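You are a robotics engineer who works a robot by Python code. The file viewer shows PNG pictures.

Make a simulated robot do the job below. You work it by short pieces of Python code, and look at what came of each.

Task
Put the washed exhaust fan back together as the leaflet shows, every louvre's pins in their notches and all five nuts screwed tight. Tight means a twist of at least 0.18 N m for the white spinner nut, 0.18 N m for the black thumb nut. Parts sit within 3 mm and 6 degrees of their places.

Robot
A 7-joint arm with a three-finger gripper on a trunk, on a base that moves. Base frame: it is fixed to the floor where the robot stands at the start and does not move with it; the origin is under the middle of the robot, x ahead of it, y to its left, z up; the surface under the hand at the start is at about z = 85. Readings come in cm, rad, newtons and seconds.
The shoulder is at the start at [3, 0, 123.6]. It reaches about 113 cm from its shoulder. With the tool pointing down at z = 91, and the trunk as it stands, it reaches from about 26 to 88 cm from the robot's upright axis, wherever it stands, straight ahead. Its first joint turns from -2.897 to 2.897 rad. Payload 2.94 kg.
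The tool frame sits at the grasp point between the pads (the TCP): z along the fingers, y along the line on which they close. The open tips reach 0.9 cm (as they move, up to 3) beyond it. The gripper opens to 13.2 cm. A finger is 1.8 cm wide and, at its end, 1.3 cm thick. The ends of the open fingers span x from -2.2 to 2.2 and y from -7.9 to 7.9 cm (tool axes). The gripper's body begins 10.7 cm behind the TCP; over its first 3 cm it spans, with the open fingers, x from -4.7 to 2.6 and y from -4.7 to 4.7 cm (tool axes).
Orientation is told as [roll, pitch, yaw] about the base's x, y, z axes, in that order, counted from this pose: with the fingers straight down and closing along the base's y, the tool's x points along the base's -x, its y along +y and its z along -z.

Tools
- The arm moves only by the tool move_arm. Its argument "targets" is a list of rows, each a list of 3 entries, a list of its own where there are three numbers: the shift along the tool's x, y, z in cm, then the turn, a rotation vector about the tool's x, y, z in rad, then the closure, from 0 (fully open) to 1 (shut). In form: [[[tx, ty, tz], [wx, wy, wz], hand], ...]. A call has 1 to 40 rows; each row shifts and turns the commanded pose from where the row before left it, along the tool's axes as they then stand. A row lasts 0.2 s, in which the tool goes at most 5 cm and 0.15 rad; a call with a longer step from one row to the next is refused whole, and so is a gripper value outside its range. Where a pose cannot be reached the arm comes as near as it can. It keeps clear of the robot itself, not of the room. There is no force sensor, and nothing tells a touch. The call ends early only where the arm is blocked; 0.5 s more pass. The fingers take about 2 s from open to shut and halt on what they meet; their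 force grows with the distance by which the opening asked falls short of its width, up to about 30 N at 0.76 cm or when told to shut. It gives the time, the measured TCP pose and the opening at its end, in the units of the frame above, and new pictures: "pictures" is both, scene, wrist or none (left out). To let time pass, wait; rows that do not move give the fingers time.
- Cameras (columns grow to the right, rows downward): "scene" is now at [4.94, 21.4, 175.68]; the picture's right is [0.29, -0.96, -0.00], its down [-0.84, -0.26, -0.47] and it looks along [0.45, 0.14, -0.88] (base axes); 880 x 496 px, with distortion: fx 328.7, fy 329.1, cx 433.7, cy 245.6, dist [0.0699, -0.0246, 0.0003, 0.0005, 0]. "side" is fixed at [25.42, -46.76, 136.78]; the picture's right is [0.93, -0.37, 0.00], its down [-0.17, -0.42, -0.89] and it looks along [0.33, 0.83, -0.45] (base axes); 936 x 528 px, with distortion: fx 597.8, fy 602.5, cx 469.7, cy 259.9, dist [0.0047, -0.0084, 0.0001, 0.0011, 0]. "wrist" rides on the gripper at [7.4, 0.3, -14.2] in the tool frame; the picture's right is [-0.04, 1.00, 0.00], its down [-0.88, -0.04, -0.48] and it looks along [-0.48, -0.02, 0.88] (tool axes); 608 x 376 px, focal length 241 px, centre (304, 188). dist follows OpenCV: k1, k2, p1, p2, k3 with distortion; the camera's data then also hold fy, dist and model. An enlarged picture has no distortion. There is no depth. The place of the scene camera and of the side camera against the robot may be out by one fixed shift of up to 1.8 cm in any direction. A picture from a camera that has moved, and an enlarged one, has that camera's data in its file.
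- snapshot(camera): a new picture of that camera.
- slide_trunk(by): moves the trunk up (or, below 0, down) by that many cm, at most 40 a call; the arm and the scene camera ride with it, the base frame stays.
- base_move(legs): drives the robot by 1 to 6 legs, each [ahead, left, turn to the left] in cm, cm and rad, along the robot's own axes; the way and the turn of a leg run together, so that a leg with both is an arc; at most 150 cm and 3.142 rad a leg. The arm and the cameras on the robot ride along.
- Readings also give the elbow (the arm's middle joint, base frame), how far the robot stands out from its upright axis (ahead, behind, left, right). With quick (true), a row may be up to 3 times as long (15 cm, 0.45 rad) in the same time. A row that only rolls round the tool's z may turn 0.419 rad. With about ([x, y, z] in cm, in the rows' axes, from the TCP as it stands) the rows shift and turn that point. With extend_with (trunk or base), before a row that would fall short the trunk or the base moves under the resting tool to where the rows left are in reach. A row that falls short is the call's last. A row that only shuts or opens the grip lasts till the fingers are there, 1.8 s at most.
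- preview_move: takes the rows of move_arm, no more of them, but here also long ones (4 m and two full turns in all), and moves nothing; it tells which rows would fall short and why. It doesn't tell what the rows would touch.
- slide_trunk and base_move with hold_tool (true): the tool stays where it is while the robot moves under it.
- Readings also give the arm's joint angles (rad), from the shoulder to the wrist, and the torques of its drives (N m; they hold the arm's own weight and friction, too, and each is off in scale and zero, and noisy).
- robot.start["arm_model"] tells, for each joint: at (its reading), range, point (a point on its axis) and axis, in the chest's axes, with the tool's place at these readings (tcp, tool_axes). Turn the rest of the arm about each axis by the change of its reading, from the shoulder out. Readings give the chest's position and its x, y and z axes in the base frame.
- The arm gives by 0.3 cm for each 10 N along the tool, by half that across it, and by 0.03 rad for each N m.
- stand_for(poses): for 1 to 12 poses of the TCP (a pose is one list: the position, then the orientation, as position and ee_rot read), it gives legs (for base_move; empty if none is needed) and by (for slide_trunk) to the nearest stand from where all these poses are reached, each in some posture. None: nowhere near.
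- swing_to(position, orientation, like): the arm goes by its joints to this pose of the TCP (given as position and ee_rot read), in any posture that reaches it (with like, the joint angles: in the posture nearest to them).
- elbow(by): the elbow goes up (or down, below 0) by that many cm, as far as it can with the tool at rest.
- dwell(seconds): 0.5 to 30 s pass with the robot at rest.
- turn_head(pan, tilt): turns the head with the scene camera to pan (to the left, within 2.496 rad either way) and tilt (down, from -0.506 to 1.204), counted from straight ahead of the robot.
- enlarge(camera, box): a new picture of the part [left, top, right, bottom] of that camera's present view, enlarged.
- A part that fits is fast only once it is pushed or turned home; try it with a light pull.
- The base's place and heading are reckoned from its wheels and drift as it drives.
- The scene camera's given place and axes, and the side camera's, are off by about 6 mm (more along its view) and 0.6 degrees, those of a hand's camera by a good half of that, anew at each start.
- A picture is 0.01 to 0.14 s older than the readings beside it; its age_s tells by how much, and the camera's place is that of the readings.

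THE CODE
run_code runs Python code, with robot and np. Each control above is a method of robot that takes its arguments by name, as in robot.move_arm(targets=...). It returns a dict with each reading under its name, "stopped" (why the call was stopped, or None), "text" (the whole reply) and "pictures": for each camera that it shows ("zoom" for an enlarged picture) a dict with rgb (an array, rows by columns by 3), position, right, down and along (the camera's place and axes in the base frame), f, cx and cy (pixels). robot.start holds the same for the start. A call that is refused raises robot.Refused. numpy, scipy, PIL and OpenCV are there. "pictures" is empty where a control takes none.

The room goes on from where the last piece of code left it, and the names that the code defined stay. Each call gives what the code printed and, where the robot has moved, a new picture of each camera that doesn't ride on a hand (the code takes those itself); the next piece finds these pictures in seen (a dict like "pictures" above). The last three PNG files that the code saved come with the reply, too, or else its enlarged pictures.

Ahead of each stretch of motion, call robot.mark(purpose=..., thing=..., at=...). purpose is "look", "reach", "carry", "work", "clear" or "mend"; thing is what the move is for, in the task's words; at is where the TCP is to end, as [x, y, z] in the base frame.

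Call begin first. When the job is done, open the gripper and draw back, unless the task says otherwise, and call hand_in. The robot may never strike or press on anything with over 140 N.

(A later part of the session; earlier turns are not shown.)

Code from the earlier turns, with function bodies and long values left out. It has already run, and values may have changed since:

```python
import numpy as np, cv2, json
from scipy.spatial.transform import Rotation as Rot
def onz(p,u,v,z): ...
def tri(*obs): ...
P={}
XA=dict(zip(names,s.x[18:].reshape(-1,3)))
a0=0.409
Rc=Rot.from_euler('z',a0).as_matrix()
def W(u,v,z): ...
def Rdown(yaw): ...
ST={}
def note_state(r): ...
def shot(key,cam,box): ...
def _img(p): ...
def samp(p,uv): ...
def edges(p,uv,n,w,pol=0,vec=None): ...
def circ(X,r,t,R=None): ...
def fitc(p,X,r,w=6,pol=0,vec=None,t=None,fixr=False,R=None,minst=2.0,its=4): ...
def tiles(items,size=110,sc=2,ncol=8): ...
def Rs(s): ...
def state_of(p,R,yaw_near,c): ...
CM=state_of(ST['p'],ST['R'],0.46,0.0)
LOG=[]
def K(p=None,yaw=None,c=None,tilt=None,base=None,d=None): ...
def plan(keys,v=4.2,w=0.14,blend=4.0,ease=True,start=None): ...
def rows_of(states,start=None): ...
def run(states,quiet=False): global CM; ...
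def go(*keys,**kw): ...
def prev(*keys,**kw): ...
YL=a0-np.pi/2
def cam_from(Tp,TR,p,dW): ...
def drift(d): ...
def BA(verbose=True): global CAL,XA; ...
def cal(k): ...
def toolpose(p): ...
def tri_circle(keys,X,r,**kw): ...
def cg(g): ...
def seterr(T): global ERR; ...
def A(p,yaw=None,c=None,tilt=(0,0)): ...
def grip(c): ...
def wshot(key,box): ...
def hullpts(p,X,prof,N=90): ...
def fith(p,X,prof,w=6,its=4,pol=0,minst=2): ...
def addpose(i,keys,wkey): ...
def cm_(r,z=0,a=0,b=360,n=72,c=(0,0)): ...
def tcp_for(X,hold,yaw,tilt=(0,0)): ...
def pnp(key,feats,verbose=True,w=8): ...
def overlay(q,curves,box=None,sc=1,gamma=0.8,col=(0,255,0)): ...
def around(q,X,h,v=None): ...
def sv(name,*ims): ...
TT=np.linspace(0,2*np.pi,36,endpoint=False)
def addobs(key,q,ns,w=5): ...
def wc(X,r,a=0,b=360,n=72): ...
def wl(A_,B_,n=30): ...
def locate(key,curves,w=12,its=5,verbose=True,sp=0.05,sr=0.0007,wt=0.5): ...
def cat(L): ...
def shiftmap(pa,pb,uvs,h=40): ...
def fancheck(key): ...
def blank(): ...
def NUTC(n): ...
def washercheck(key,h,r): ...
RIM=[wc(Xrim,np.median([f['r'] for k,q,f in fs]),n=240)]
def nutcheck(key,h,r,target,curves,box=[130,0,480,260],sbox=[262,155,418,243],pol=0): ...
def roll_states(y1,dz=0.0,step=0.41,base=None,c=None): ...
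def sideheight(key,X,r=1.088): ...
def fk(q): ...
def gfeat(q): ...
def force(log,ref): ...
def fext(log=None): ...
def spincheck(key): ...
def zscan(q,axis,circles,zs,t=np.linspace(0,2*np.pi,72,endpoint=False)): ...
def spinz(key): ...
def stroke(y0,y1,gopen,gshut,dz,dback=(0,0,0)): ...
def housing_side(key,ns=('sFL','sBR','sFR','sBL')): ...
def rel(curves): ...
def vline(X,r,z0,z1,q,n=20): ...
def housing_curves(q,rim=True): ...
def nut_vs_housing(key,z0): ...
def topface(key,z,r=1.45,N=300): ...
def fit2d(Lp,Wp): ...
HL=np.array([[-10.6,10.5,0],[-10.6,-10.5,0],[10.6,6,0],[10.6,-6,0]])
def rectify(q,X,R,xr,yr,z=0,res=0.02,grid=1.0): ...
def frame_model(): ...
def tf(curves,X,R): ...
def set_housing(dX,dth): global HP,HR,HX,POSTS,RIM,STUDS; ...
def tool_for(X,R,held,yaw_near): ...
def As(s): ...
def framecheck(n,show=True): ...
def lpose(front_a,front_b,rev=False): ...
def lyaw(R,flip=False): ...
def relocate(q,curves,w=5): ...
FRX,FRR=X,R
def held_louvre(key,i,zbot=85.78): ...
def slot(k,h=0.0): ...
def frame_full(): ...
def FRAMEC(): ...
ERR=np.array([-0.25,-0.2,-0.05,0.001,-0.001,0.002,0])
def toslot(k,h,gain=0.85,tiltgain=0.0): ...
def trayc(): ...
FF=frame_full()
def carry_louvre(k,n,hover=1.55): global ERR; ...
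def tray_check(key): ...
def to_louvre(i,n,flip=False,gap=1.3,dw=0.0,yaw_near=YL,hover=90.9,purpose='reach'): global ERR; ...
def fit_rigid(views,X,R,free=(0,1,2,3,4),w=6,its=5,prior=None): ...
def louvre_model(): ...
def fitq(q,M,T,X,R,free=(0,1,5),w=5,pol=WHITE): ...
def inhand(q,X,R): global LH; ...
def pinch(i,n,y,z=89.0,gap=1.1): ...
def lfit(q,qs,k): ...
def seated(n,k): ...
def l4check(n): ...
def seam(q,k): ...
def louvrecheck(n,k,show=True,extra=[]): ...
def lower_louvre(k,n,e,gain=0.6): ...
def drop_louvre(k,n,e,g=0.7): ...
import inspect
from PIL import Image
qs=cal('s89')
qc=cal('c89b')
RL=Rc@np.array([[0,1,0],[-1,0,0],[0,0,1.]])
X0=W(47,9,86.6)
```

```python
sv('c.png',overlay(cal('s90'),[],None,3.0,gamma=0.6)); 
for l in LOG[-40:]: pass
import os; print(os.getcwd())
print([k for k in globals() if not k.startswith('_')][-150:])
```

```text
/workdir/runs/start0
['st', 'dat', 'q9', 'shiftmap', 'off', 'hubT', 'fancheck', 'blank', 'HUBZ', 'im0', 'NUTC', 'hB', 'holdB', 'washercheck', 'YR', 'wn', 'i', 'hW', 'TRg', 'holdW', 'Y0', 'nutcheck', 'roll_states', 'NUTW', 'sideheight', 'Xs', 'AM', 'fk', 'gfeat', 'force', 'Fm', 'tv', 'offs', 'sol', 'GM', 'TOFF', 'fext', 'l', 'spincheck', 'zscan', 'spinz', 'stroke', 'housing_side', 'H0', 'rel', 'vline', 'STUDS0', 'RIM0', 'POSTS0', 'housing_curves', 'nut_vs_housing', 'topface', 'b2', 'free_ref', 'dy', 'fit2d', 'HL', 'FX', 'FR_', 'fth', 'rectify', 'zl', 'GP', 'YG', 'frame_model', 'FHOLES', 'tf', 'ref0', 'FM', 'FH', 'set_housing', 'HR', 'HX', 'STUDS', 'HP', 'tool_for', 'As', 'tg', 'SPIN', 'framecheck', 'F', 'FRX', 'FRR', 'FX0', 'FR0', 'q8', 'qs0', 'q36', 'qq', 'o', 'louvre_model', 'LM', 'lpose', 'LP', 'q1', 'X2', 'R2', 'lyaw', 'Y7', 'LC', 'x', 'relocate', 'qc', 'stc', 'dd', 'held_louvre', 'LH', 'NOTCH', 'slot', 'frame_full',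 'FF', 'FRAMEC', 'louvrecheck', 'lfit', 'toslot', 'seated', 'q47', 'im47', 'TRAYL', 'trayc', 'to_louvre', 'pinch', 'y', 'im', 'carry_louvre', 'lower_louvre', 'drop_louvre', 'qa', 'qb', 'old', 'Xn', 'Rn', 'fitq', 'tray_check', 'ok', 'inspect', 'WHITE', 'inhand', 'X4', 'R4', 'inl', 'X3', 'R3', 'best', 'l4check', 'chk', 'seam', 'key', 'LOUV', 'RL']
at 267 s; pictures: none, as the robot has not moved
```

View /workdir/runs/start0/c.png

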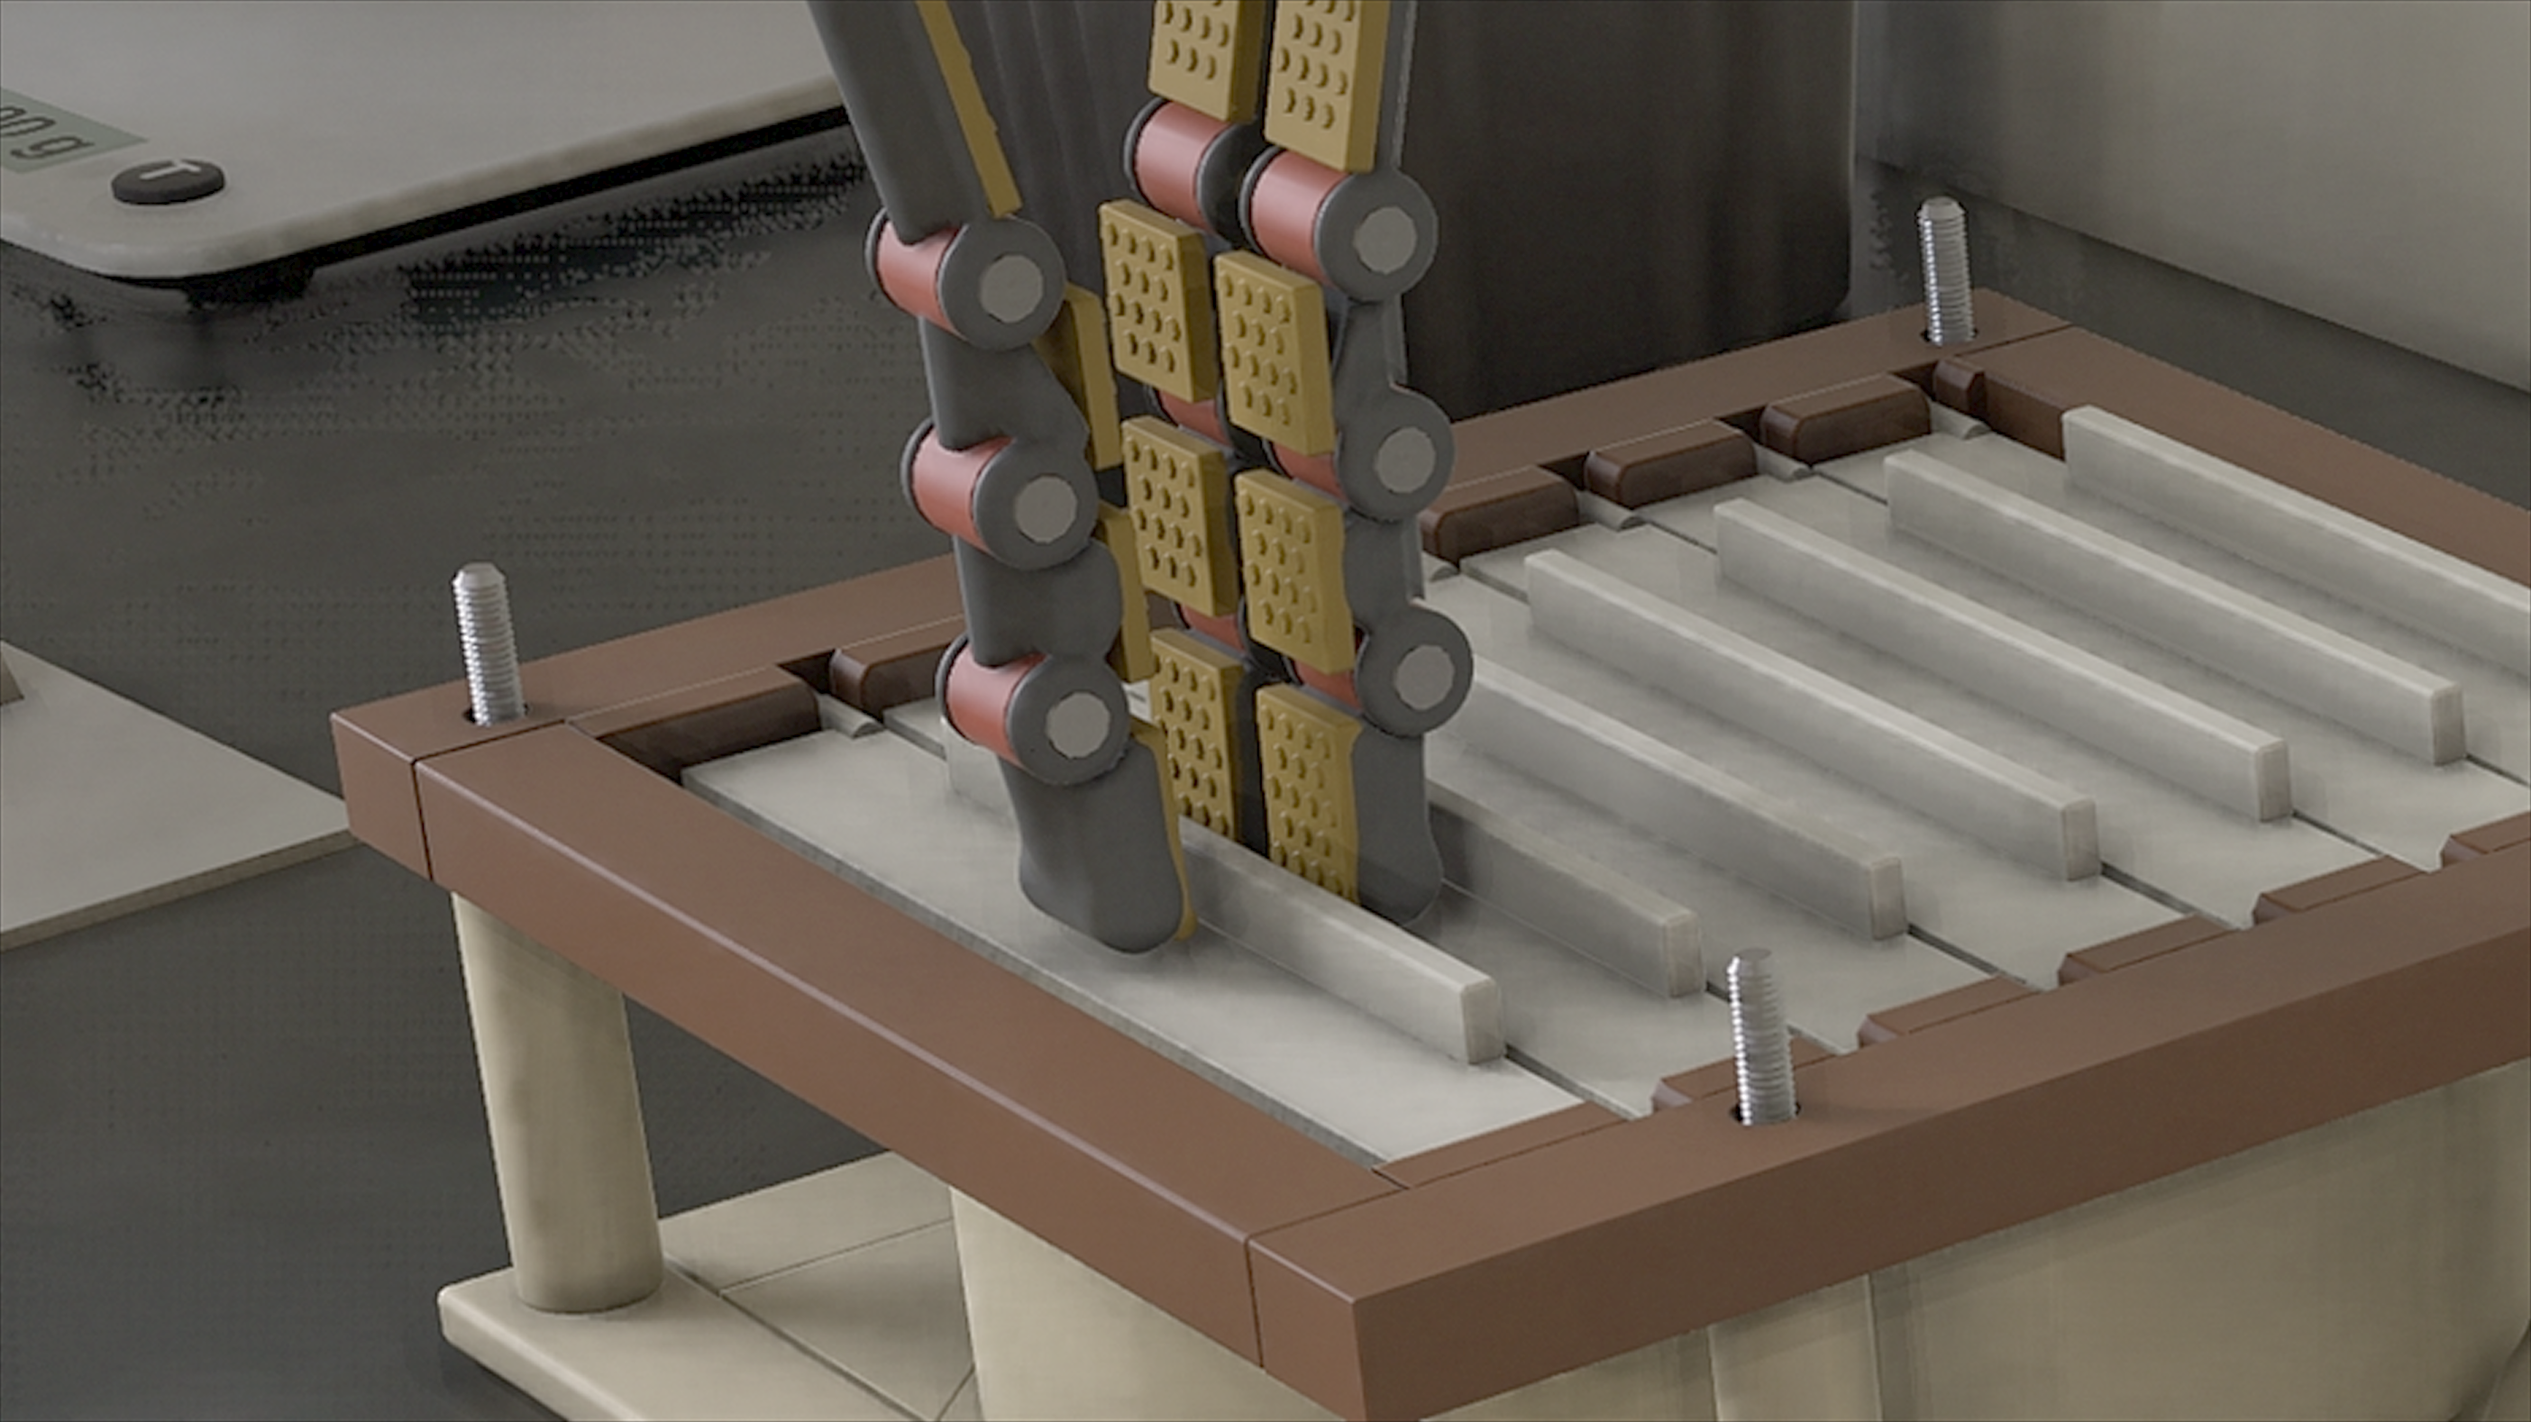

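```python
def strip_model(L,h,Wd=2.98):
    a,b=L/2,Wd/2
    return [wl([-a+.2,b,0],[a-.2,b,0],50),wl([-a+.2,-b,0],[a-.2,-b,0],50),wl([a,-b+.2,0],[a,b-.2,0],14),wl([-a,-b+.2,0],[-a,b-.2,0],14),wc([h,0,0],0.385,n=36),wc([-h,0,0],0.385,n=36)]
SM={'o':strip_model(23.56,10.5),'g':strip_model(20.3,6.0)}; SH={'o':10.5,'g':6.0}
Rz=lambda a:Rot.from_rotvec([0,0,a]).as_matrix()
SP={}
ims=[]
for k in 'og':
    d=XA[k+'L']-XA[k+'R']; X=(XA[k+'L']+XA[k+'R'])/2; R=Rz(np.arctan2(d[1],d[0]))
    X,R,st,dat=fit_rigid([(qs,*cat(SM[k]),1,0)],X,R,free=(0,1,5),w=4); SP[k]=(X,R); print(k,X@Rc,np.arctan2(R[1,0],R[0,0])-a0-np.pi/2,st)
    ims+= [c[0] for c in tf(SM[k],X,R)]
sv('a.png',overlay(qs,ims,None,1))
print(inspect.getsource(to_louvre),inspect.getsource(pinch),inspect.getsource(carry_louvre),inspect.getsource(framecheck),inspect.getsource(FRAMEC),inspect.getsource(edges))
print(STUDS,HL,ERR)
```

```text
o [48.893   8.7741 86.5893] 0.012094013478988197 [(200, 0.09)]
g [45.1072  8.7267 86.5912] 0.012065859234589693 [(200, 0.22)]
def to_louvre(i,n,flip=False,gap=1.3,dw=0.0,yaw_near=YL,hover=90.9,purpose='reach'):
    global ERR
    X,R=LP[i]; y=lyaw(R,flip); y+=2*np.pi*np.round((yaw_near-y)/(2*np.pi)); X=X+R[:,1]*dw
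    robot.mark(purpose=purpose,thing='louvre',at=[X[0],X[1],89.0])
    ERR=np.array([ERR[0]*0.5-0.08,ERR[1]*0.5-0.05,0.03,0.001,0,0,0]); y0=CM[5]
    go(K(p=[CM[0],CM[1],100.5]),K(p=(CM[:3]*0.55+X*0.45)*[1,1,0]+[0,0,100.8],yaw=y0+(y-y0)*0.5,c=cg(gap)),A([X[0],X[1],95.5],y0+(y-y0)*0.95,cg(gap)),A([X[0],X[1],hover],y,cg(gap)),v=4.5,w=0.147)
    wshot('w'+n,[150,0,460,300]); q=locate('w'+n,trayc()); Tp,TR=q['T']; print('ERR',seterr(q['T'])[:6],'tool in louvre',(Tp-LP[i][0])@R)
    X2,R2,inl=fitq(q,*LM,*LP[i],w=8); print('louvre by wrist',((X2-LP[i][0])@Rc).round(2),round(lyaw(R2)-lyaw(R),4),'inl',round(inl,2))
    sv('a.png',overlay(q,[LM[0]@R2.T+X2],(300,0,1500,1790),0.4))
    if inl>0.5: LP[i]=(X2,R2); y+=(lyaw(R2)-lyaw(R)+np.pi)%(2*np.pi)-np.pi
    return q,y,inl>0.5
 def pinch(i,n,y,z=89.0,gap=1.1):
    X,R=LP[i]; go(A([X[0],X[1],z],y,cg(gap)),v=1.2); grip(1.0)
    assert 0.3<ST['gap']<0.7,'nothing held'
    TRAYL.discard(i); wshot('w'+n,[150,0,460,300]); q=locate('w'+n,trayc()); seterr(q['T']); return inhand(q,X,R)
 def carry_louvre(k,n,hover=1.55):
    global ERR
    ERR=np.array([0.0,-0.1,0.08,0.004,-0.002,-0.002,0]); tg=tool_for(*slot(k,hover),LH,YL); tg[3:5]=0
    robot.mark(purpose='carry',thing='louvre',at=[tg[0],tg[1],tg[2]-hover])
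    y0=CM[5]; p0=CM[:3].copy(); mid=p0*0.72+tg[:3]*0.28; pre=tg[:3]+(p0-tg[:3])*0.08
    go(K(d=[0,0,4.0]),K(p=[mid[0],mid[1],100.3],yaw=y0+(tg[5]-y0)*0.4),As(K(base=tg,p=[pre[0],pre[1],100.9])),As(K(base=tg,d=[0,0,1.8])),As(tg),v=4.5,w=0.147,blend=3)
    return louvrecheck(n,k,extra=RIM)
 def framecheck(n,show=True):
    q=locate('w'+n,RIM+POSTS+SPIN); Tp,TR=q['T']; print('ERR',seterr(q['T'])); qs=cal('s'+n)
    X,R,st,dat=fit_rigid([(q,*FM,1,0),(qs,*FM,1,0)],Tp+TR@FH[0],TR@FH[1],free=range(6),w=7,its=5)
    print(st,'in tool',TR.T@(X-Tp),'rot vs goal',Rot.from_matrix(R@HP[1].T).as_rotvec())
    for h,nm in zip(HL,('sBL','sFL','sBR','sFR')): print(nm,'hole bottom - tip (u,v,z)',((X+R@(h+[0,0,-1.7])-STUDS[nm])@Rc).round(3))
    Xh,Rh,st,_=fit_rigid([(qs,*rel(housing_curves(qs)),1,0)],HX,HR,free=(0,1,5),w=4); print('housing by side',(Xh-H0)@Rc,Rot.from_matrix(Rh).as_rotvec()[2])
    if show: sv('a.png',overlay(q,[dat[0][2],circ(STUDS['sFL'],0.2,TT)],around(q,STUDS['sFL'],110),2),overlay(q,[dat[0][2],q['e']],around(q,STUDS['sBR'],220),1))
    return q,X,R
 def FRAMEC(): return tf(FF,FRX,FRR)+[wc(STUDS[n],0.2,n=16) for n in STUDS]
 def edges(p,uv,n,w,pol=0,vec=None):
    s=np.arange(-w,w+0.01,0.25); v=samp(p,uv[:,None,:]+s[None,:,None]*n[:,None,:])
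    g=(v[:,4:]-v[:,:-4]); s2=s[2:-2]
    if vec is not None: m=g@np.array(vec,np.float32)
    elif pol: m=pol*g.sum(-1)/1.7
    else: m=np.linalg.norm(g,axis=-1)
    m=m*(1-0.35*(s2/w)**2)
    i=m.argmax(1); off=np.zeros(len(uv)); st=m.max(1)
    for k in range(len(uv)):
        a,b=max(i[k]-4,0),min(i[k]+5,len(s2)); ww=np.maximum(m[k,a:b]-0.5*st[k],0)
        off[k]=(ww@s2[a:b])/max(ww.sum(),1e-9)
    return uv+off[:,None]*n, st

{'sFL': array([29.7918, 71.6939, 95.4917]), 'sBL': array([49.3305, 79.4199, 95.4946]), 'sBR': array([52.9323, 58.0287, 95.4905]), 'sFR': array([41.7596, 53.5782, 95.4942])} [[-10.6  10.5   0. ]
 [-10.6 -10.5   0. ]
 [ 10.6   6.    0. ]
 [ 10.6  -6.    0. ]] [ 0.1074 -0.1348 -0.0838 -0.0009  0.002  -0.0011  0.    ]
at 267 s; pictures: a.png
```

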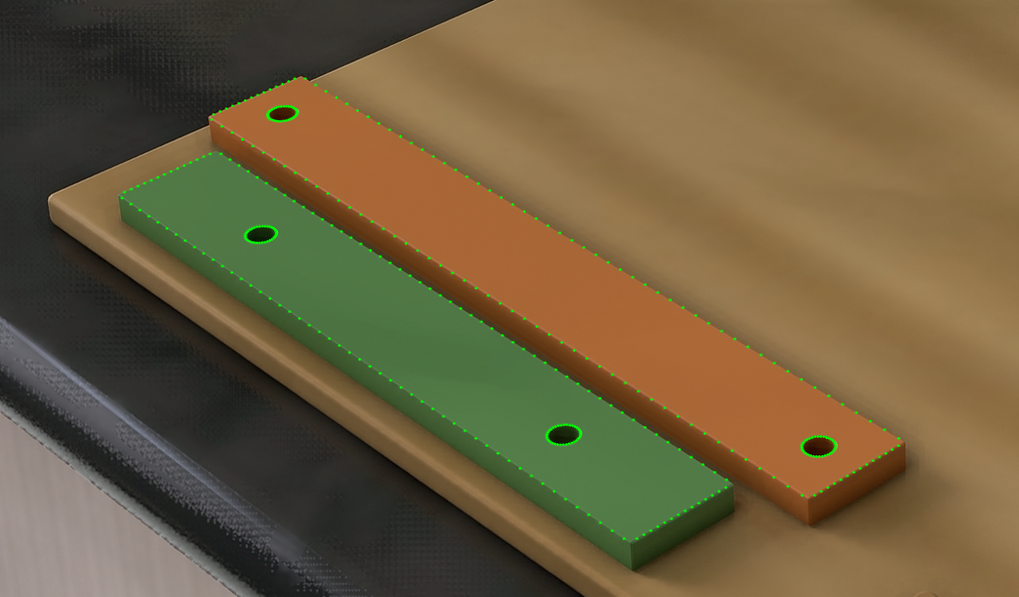

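```python
def stripc(ks='og'): return [c for k in ks for c in tf(SM[k],*SP[k])]+[c for n in NUTS for c in NUTC(n)]
NUTS=['n1','n2','n3','n4']
YS=YL+0.012
X=W(47.0,9.5,90.3)
robot.mark(purpose='reach',thing='orange and green strips',at=[X[0],X[1],89.3])
ERR=np.array([-0.05,-0.05,0.03,0.001,0,0,0])
go(K(p=[CM[0],CM[1],101.0]),K(p=(CM[:3]*0.5+X*0.5)*[1,1,0]+[0,0,101.0],yaw=YS,c=cg(2.3)),A([X[0],X[1],95.0],YS,cg(2.3)),A(X,YS,cg(2.3)),v=4.5,w=0.147)
wshot('w91',[200,0,410,330]); q=locate('w91',stripc()); Tp,TR=q['T']; print('ERR',seterr(q['T']),Tp@Rc,fext())
sv('a.png',overlay(q,[c[0] for c in stripc()],None,0.45))
```

```text
t 270.4 n 12 cmd [39.3953 27.458  90.27   -0.001   0.     -1.1498  0.8227] err [-0.0053 -0.178  -0.07   -0.0011  0.0023 -0.0092] gap 2.3 
  q [0.257, 0.187, 0.724, 1.962, -0.002, 0.269, 1.363] tau [0.69, -18.21, -18.53, -6.18, -0.21, -0.25, 0.12] trunk [-30.0, 24.0]
locate w91 shift [ 0.0032 -0.0498  0.1062 -0.0002 -0.0001 -0.0002] n 384 inl 0.72
ERR [ 0.0082 -0.2449  0.0662 -0.0021  0.0019 -0.0085  0.    ] [46.9759  9.2981 90.3362] (array([ 0.748 ,  0.2411, -3.6782]), np.float64(0.05258721097354713))
at 270 s; pictures: scene, side, a.png
```

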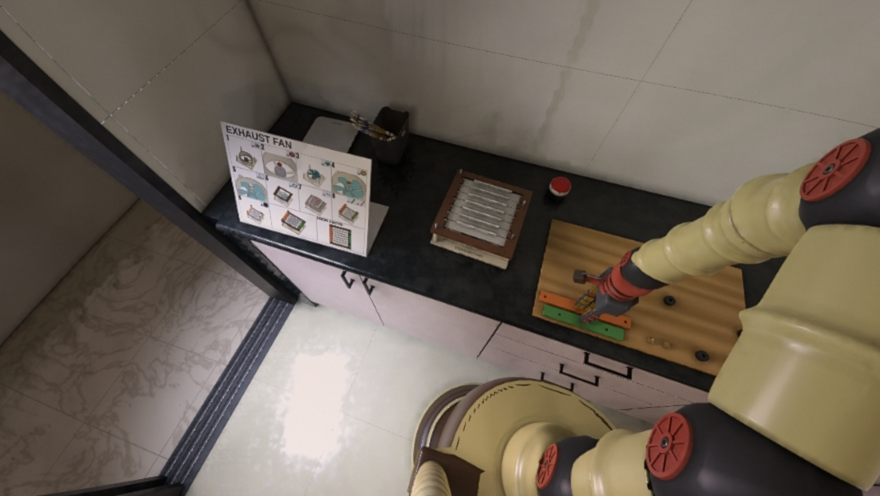

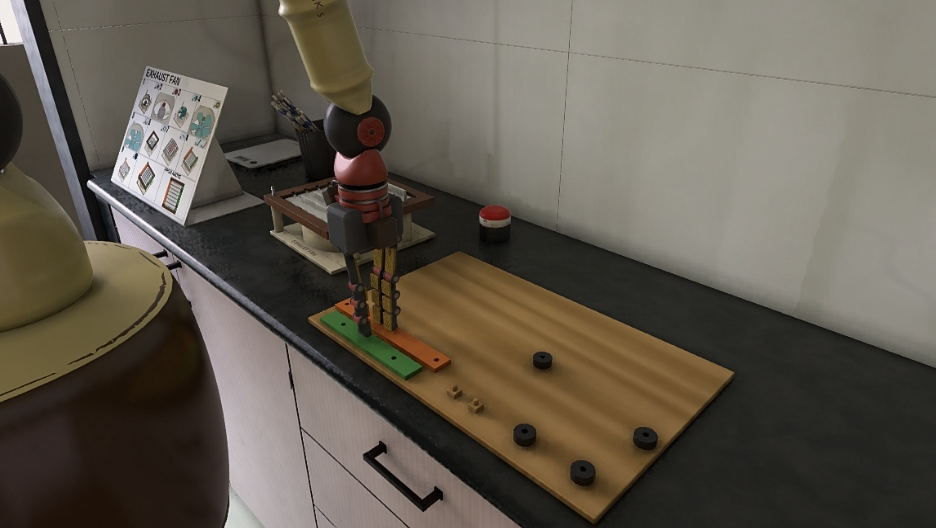

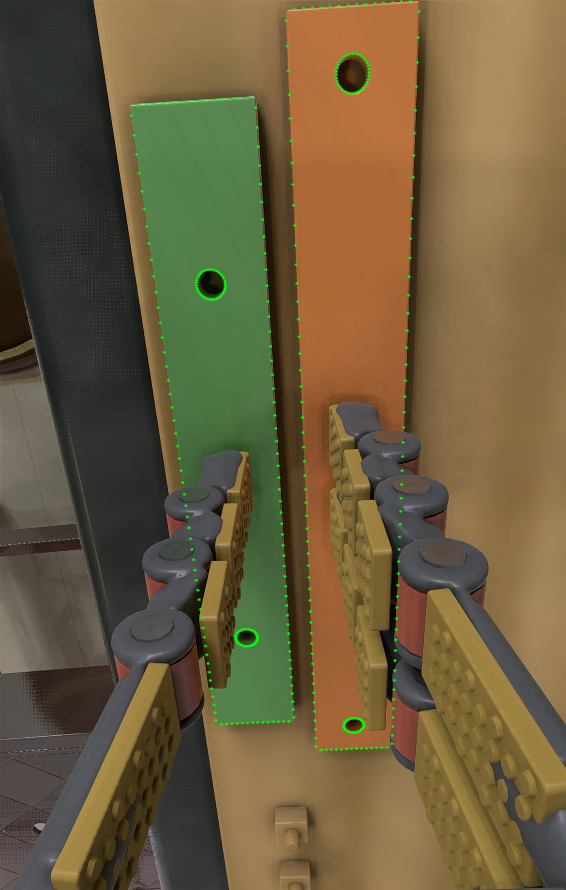

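```python
robot.mark(purpose='work',thing='orange and green strips',at=[CM[0],CM[1],89.3])
F0=fext()[0]
run([K(d=[0,0,-0.5]),K(d=[0,0,-0.85]),K(d=[0,0,-1.0])]); print(fext()[0]-F0,ST['p']); 
shot('s92','side',[330,290,430,346]); sv('a.png',overlay(cal('s92'),[],None,1))
```

```text
t 271.1 n 3 cmd [39.3953 27.458  89.27   -0.001   0.     -1.1498  0.8227] err [ 0.0547 -0.178   0.36    0.0011  0.0022 -0.0092] gap 2.29 
  q [0.257, 0.199, 0.733, 1.953, 0.0, 0.253, 1.36] tau [-0.32, -15.89, -16.31, -5.75, 0.01, -0.37, 0.1] trunk [-30.0, 24.0]
[-0.5056 -2.9355  6.8319] [39.45 27.28 89.63]
at 271 s; pictures: scene, side, a.png
```

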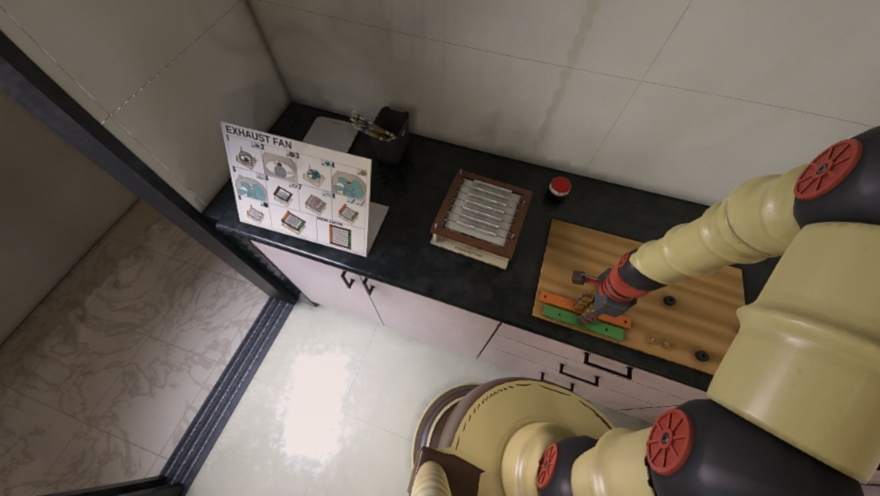

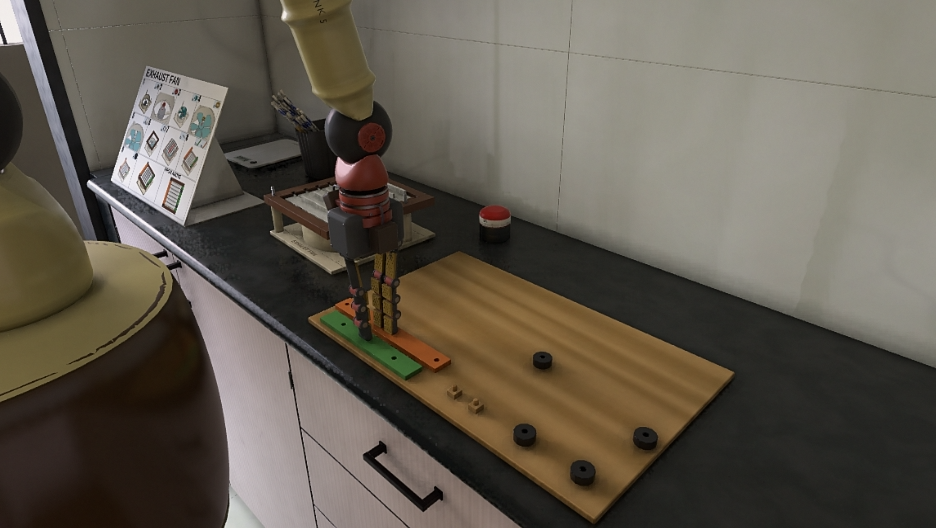

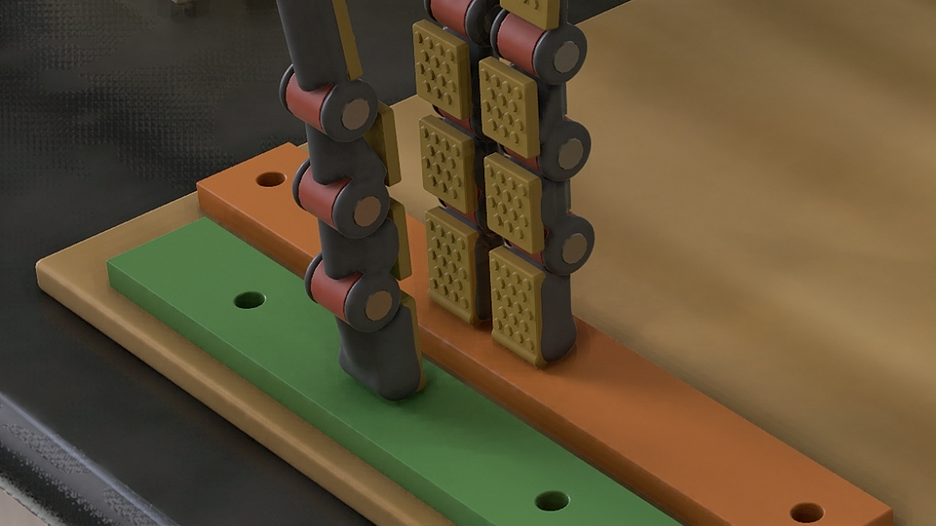

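```python
c1=cg(4.7)
st=[K(d=[0,0,0.1],c=cg(3.5)),K(d=[0,0,0.16],c=c1)]+[K(d=[0,0,z],c=c1) for z in (0.2,0.25,0.31,0.38,0.46,0.58,0.75,0.95)]
run(st); print(fext()[0]-F0)
def strips_now(n,ks='og',w=25):
    shot('s'+n,'side',[300,285,470,385]); qs=cal('s'+n); wshot('w'+n,[200,0,410,330]); return qs
qs=strips_now('93'); q=cal('w93')
sv('a.png',rectify(qs,X0,RL,(-13,13),(-6,6),res=0.025)); sv('b.png',overlay(q,[c[0] for c in stripc()],None,0.4))
```

```text
t 274.2 n 10 cmd [39.3953 27.458  90.22   -0.001   0.     -1.1498  0.6409] err [-0.0953 -0.208  -0.11    0.0009 -0.0022 -0.0032] gap 4.8 
  q [0.255, 0.187, 0.73, 1.963, 0.0, 0.257, 1.36] tau [1.33, -18.08, -18.69, -5.94, -0.04, -0.09, 0.03] trunk [-30.0, 24.0]
[-0.1195  0.0685 -0.5885]
at 274 s; pictures: scene, side, a.png, b.png
```

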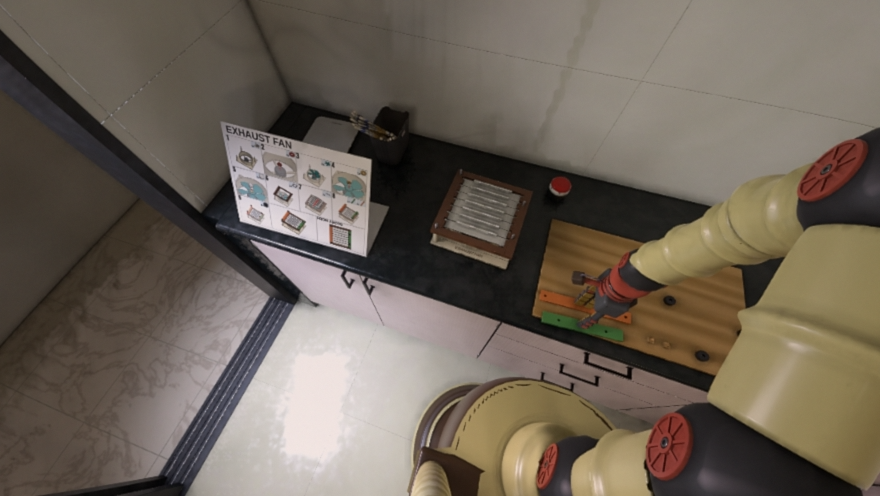

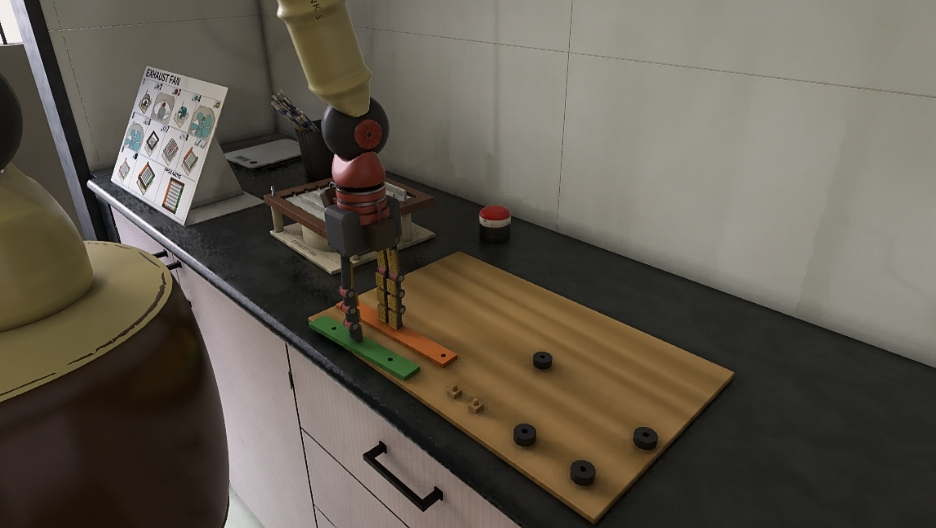

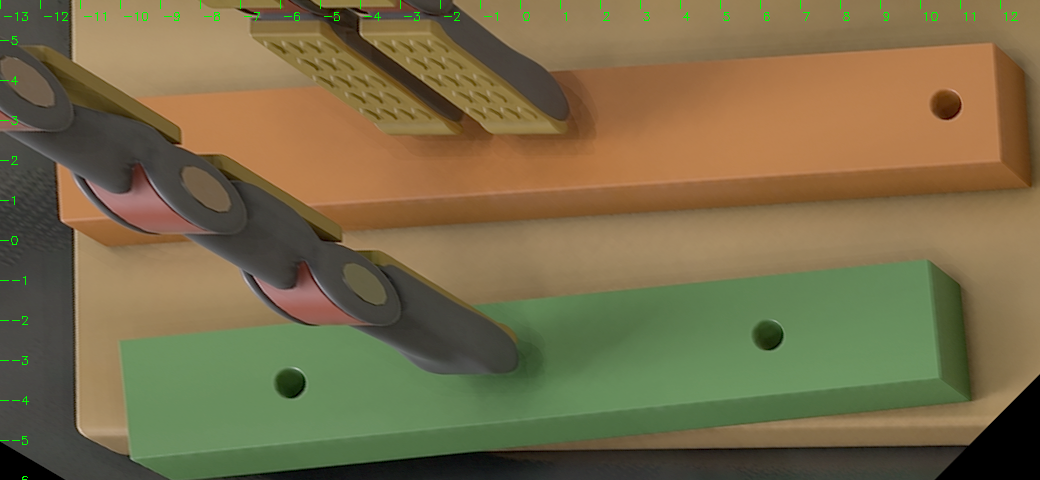

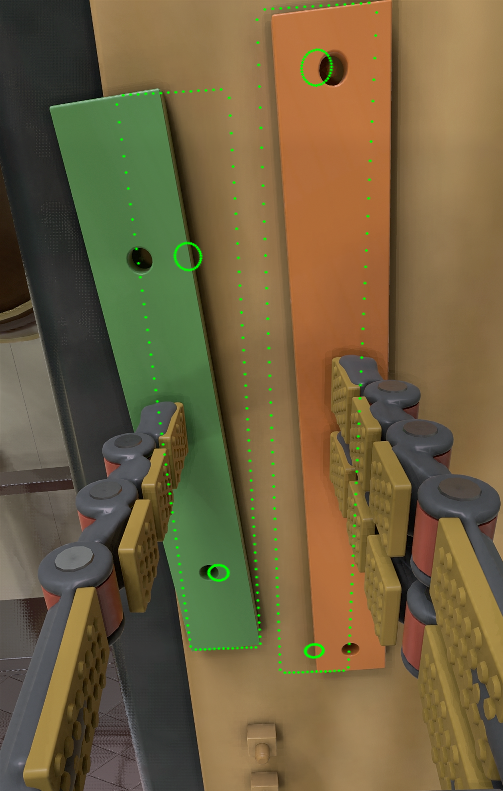

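```python
def pose2(L,Rr):
    A_=X0+RL@[L[0],L[1],0]; B_=X0+RL@[Rr[0],Rr[1],0]; d=A_-B_; return np.r_[((A_+B_)/2)[:2],86.59],Rz(np.arctan2(d[1],d[0]))
g0={'g':pose2((-5.75,-3.55),(6.2,-2.38)),'o':pose2((-10.33,2.08),(10.63,3.4))}
for k in 'og':
    X,R,st,dat=fit_rigid([(qs,*cat(SM[k]),1,0)],*g0[k],free=(0,1,5),w=5); SP[k]=(X,R); print(k,X@Rc,np.arctan2(R[1,0],R[0,0])-a0-np.pi/2,st)
q=locate('w93',stripc()); print(seterr(q['T']),q['T'][0]@Rc)
syaw=lambda R,near:near+(np.arctan2(R[1,0],R[0,0])+np.pi-near+np.pi/2)%np.pi-np.pi/2
print(syaw(SP['o'][1],YL),syaw(SP['g'][1],YL))
sv('b.png',overlay(q,[c[0] for c in stripc()],None,0.4))
```

```text
o [49.6927  8.839  86.59  ] 0.06536645734679492 [(162, 0.16)]
g [44.017   8.7814 86.59  ] 0.10066598583990394 [(195, 0.16)]
locate w93 shift [-0.1861 -0.011  -0.004  -0.0003  0.      0.0001] n 378 inl 0.74
[-0.2306 -0.2048 -0.1562 -0.0003 -0.0018 -0.0039  0.    ] [46.7727  9.4298 90.0638]
-1.0964298694481014 -1.0611303409549924
at 274 s; pictures: b.png
```

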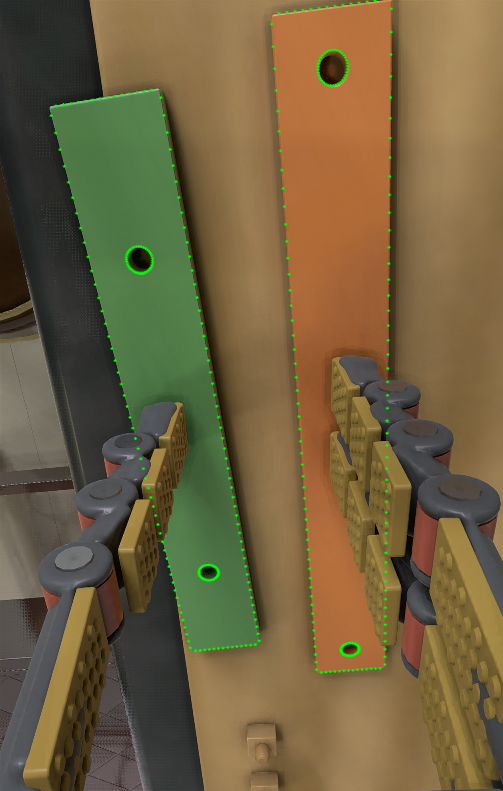

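```python
X,R=SP['o']; y=syaw(R,YL); dx=R[:,0]*np.sign(R[:,0]@Rc[:,1]); G=X+dx*1.0
robot.mark(purpose='reach',thing='orange strip',at=[G[0],G[1],89.0])
ERR[:3]=[-0.1,-0.15,-0.03]
s1=A([G[0],G[1],90.35],y,cg(4.2)); 
go(K(base=CM+(s1-CM)*0.2,d=[0,0,0.2]),s1,A([G[0],G[1],89.02],y,cg(4.2)),v=1.4,blend=0.6); print(fext()[0]-F0)
wshot('w94',[200,0,410,330]); q=locate('w94',stripc()); print(seterr(q['T']),'tool in strip',(q['T'][0]-X)@R)
shot('s94','side',[330,290,430,346]); sv('a.png',overlay(cal('s94'),[],None,0.8),overlay(q,[c[0] for c in stripc()],None,0.3))
```

```text
t 275.5 n 5 cmd [41.722  28.9119 89.05    0.0003  0.0018 -1.0926  0.6788] err [-0.082  -0.3519  0.02   -0.002  -0.0027 -0.0034] gap 4.27 
  q [0.236, 0.246, 0.721, 1.894, 0.0, 0.278, 1.321] tau [1.39, -19.96, -18.71, -5.97, -0.15, -0.16, 0.0] trunk [-30.0, 24.0]
[-0.0263  0.6948 -0.1397]
locate w94 shift [-0.1288  0.0279 -0.0357 -0.0002 -0.0003  0.0002] n 345 inl 0.78
[-0.1881 -0.275  -0.046  -0.0026 -0.0032 -0.0033  0.    ] tool in strip [0.929  0.1355 2.414 ]
at 276 s; pictures: scene, side, a.png
```

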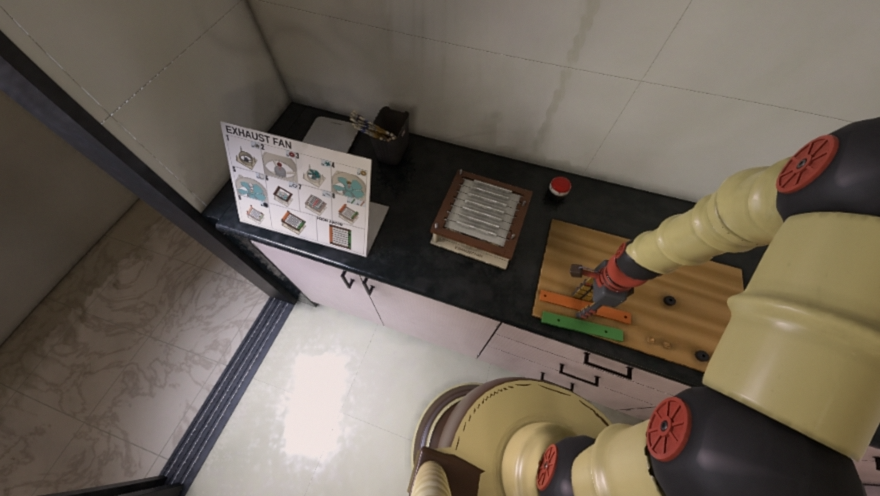

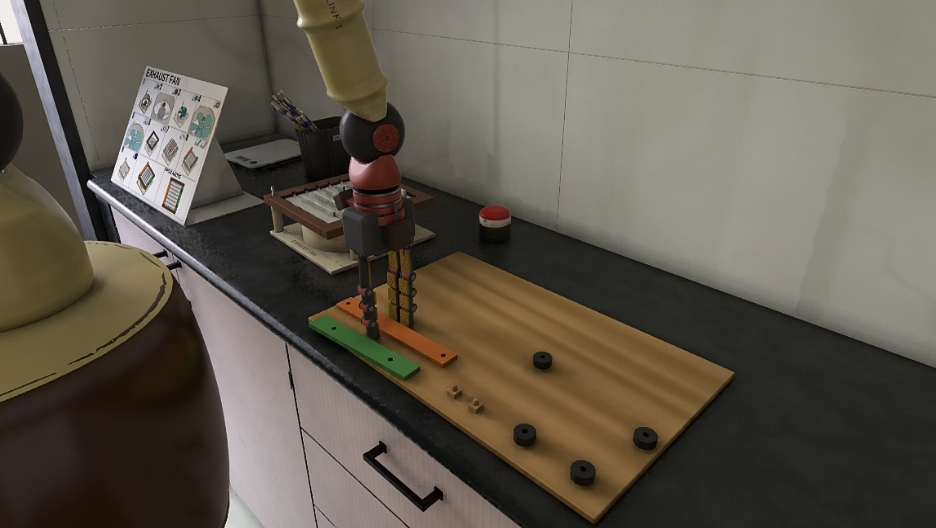

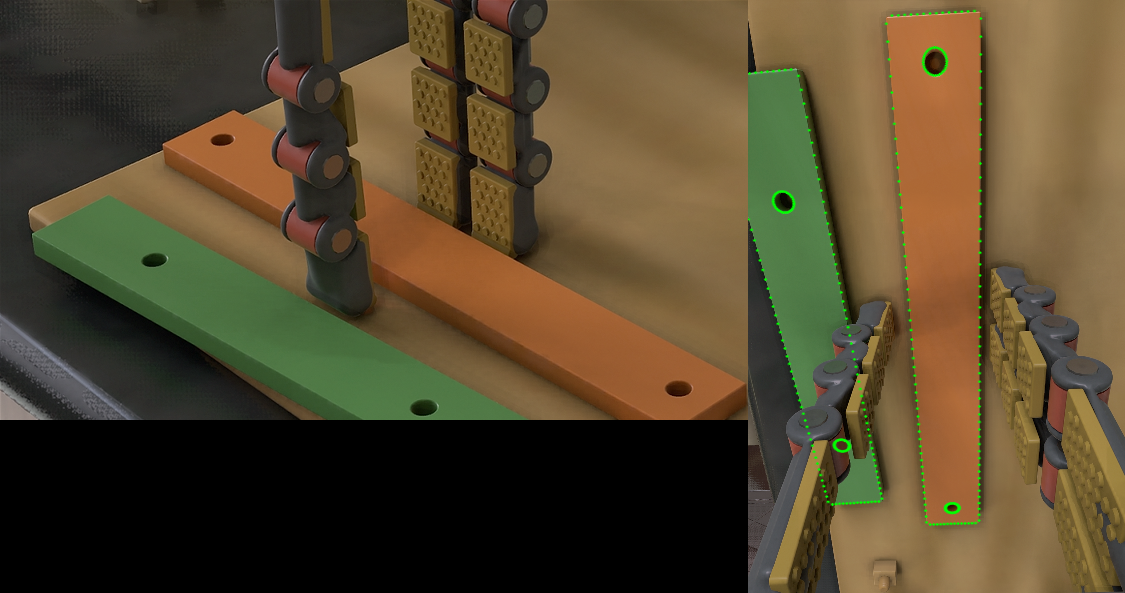

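```python
grip(cg(2.45))
def strip_inhand(n,k,others):
    wshot('w'+n,[200,0,410,330]); shot('s'+n,'side',[300,285,470,385]); qs=cal('s'+n)
    q=locate('w'+n,stripc(others)); Tp,TR=q['T']; seterr(q['T'])
    X,R,st,dat=fit_rigid([(q,*cat(SM[k]),1,0),(qs,*cat(SM[k]),1,0)],*SP[k],free=range(6),w=10,its=6)
    H=(TR.T@(X-Tp),TR.T@R); print(st,'world',X@Rc,'tilt',R[:,2],'in tool',H[0],Rot.from_matrix(H[1]).as_rotvec())
    sv('a.png',overlay(qs,[dat[1][2]],None,0.7),overlay(q,[dat[0][2]],None,0.3)); return H
SHD=strip_inhand('95','o','g')
```

```text
t 277.1 n 1 cmd [41.722  28.9119 89.05    0.0003  0.0018 -1.0926  0.8114] err [-0.082  -0.3919  0.     -0.003   0.0013 -0.0024] gap 3.02 
  q [0.236, 0.248, 0.719, 1.894, -0.003, 0.279, 1.323] tau [0.87, -20.38, -19.21, -6.31, -0.12, -0.19, 0.1] trunk [-30.0, 24.0]
locate w95 shift [-0.0082  0.0198 -0.0309  0.0001  0.0001  0.0001] n 161 inl 0.7
[(200, 0.42), (193, 0.24)] world [49.5546  8.8035 86.6261] tilt [0.0009 0.0005 1.    ] in tool [-0.8938 -0.0228  2.3979] [ 3.1388 -0.0031 -0.0024]
at 277 s; pictures: scene, side, a.png
```

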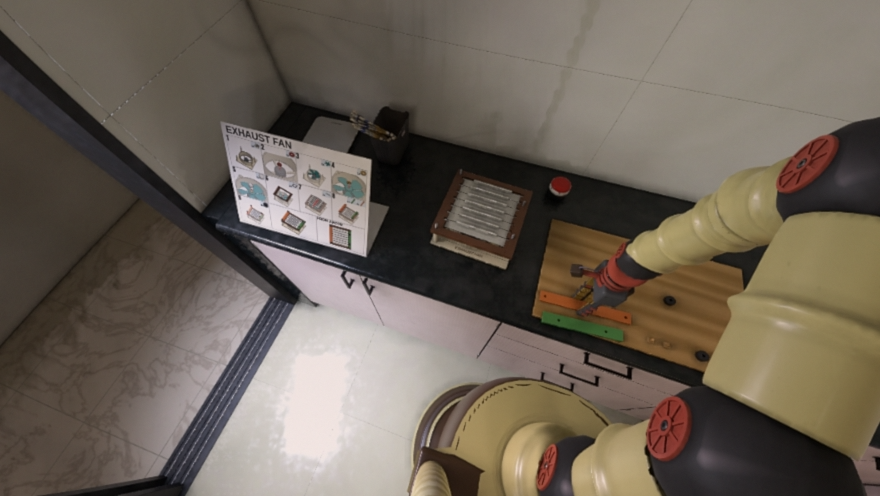

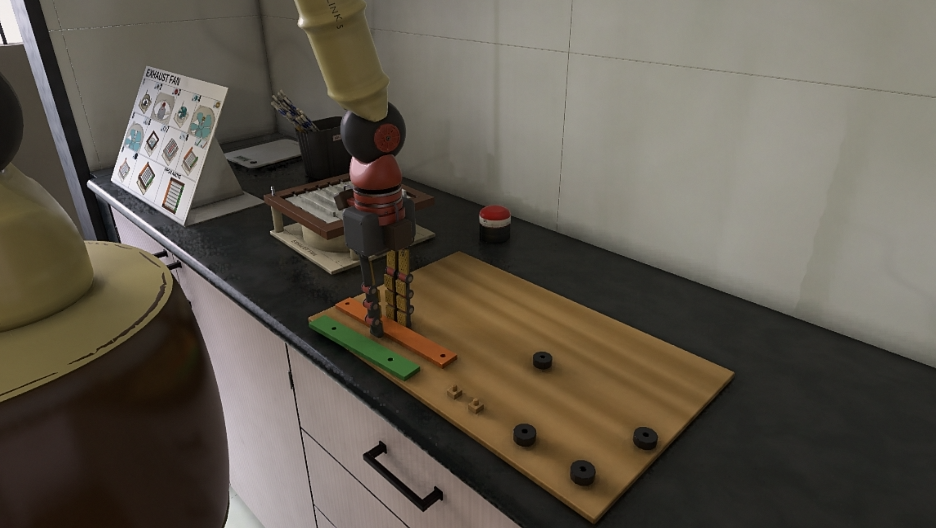

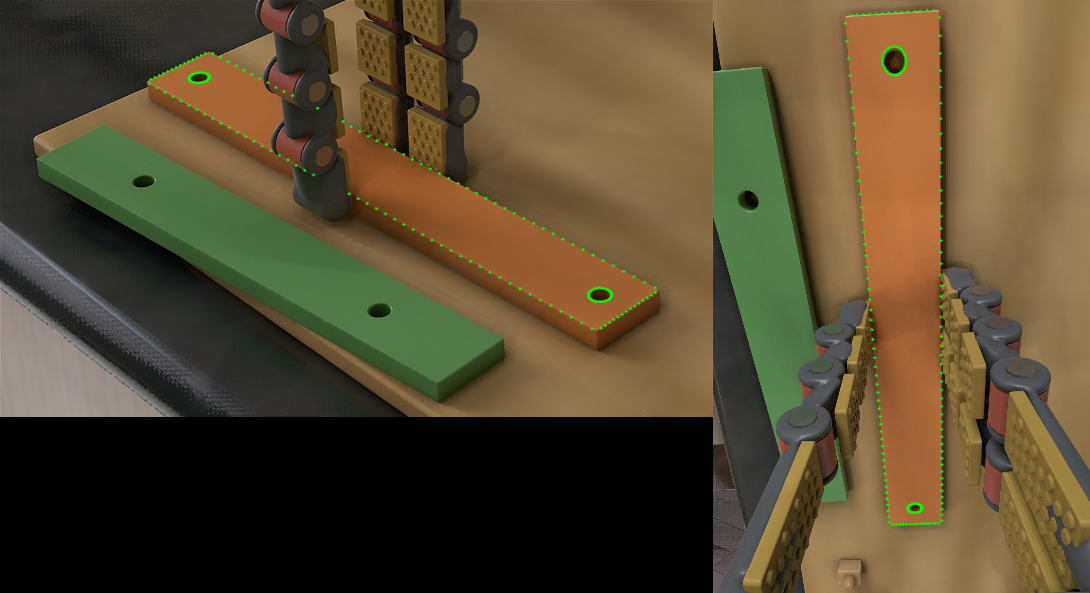

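```python
STU={'o':('sFL','sBL'),'g':('sFR','sBR')}
def strip_goal(k,h):
    a,b=STUDS[STU[k][0]],STUDS[STU[k][1]]; d=a-b; X=(a+b)/2; X[2]=95.49+0.8+h; return X,Rz(np.arctan2(d[1],d[0]))
def stripcheck(n,k,sbox=[255,165,445,250],w=10):
    global SHD
    wshot('w'+n,[160,0,450,330]); shot('s'+n,'side',sbox); qs=cal('s'+n)
    q=locate('w'+n,tf(FF,FRX,FRR)+RIM); Tp,TR=q['T']; print('ERR',seterr(q['T'])[:6],'F',fext()[0].round(1))
    X,R,st,dat=fit_rigid([(q,*cat(SM[k]),1,0),(qs,*cat(SM[k]),0.7,0)],Tp+TR@SHD[0],TR@SHD[1],free=range(6),w=w,its=6)
    SHD=(TR.T@(X-Tp),TR.T@R); print(st,'in tool',SHD[0],'tilt',R[:,2]@Rc)
    e=[((X+R@[s*SH[k],0,-0.8]-STUDS[nm])@Rc) for s,nm in zip((1,-1),STU[k])]; print('hole bottom - tip (u,v,z): front',e[0].round(3),'back',e[1].round(3))
    ims=[overlay(q,[circ(STUDS[nm],0.2,TT)],around(q,STUDS[nm],90),1.6) for nm in STU[k]]
    sv('a.png',*ims,overlay(q,[dat[0][2],q['e']],None,0.25)); sv('b.png',overlay(qs,[dat[1][2]],None,0.9))
    return q,X,R,e
def carry_strip(k,n,hover=0.75):
    global ERR
    ERR=np.array([0.0,-0.1,0.08,0.003,-0.002,0.002,0]); tg=tool_for(*strip_goal(k,hover),SHD,a0); tg[3:5]=0
    robot.mark(purpose='carry',thing={'o':'orange strip','g':'green strip'}[k],at=[tg[0],tg[1],tg[2]-hover-1.79])
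    y0=CM[5]; p0=CM[:3].copy(); mid=p0*0.85+tg[:3]*0.15; pre=tg[:3]+(p0-tg[:3])*0.06
    go(K(d=[0,0,5.0]),K(p=[mid[0],mid[1],101.5],yaw=y0+(tg[5]-y0)*0.25),As(K(base=tg,p=[pre[0],pre[1],102.3],yaw=y0+(tg[5]-y0)*0.97)),As(K(base=tg,d=[0,0,1.5])),As(tg),v=4.5,w=0.147,blend=3)
    return stripcheck(n,k)
print(tool_for(*strip_goal('o',0.75),SHD,a0))
q,X,R,e=carry_strip('o','96')
```

```text
[38.715  75.2561 99.4364 -0.0021 -0.0025  0.3746  0.8114]
t 281.3 n 15 cmd [38.715  75.3561 99.3564 -0.003   0.002   0.3726  0.8114] err [ 0.215  -0.2461 -0.0564 -0.0012  0.0007 -0.0046] gap 3.02 
  q [-0.51, 0.592, 0.398, 1.307, 0.0, 0.841, 0.604] tau [1.02, -30.88, -25.36, -12.82, -0.19, -0.09, 0.11] trunk [-30.0, 24.0]
locate w96 shift [-0.0188 -0.0701  0.0497 -0.0002 -0.0001  0.0008] n 180 inl 0.64
ERR [ 0.2473 -0.3275  0.0307 -0.0001 -0.0007 -0.0049] F [0.8 1.4 0.5]
[(200, 0.32), (112, 0.42)] in tool [-0.8952 -0.009   2.4029] tilt [0.0032 0.0051 1.    ]
hole bottom - tip (u,v,z): front [ 0.134 -0.228  0.722] back [ 0.118 -0.377  0.656]
at 281 s; pictures: scene, side, a.png, b.png
```

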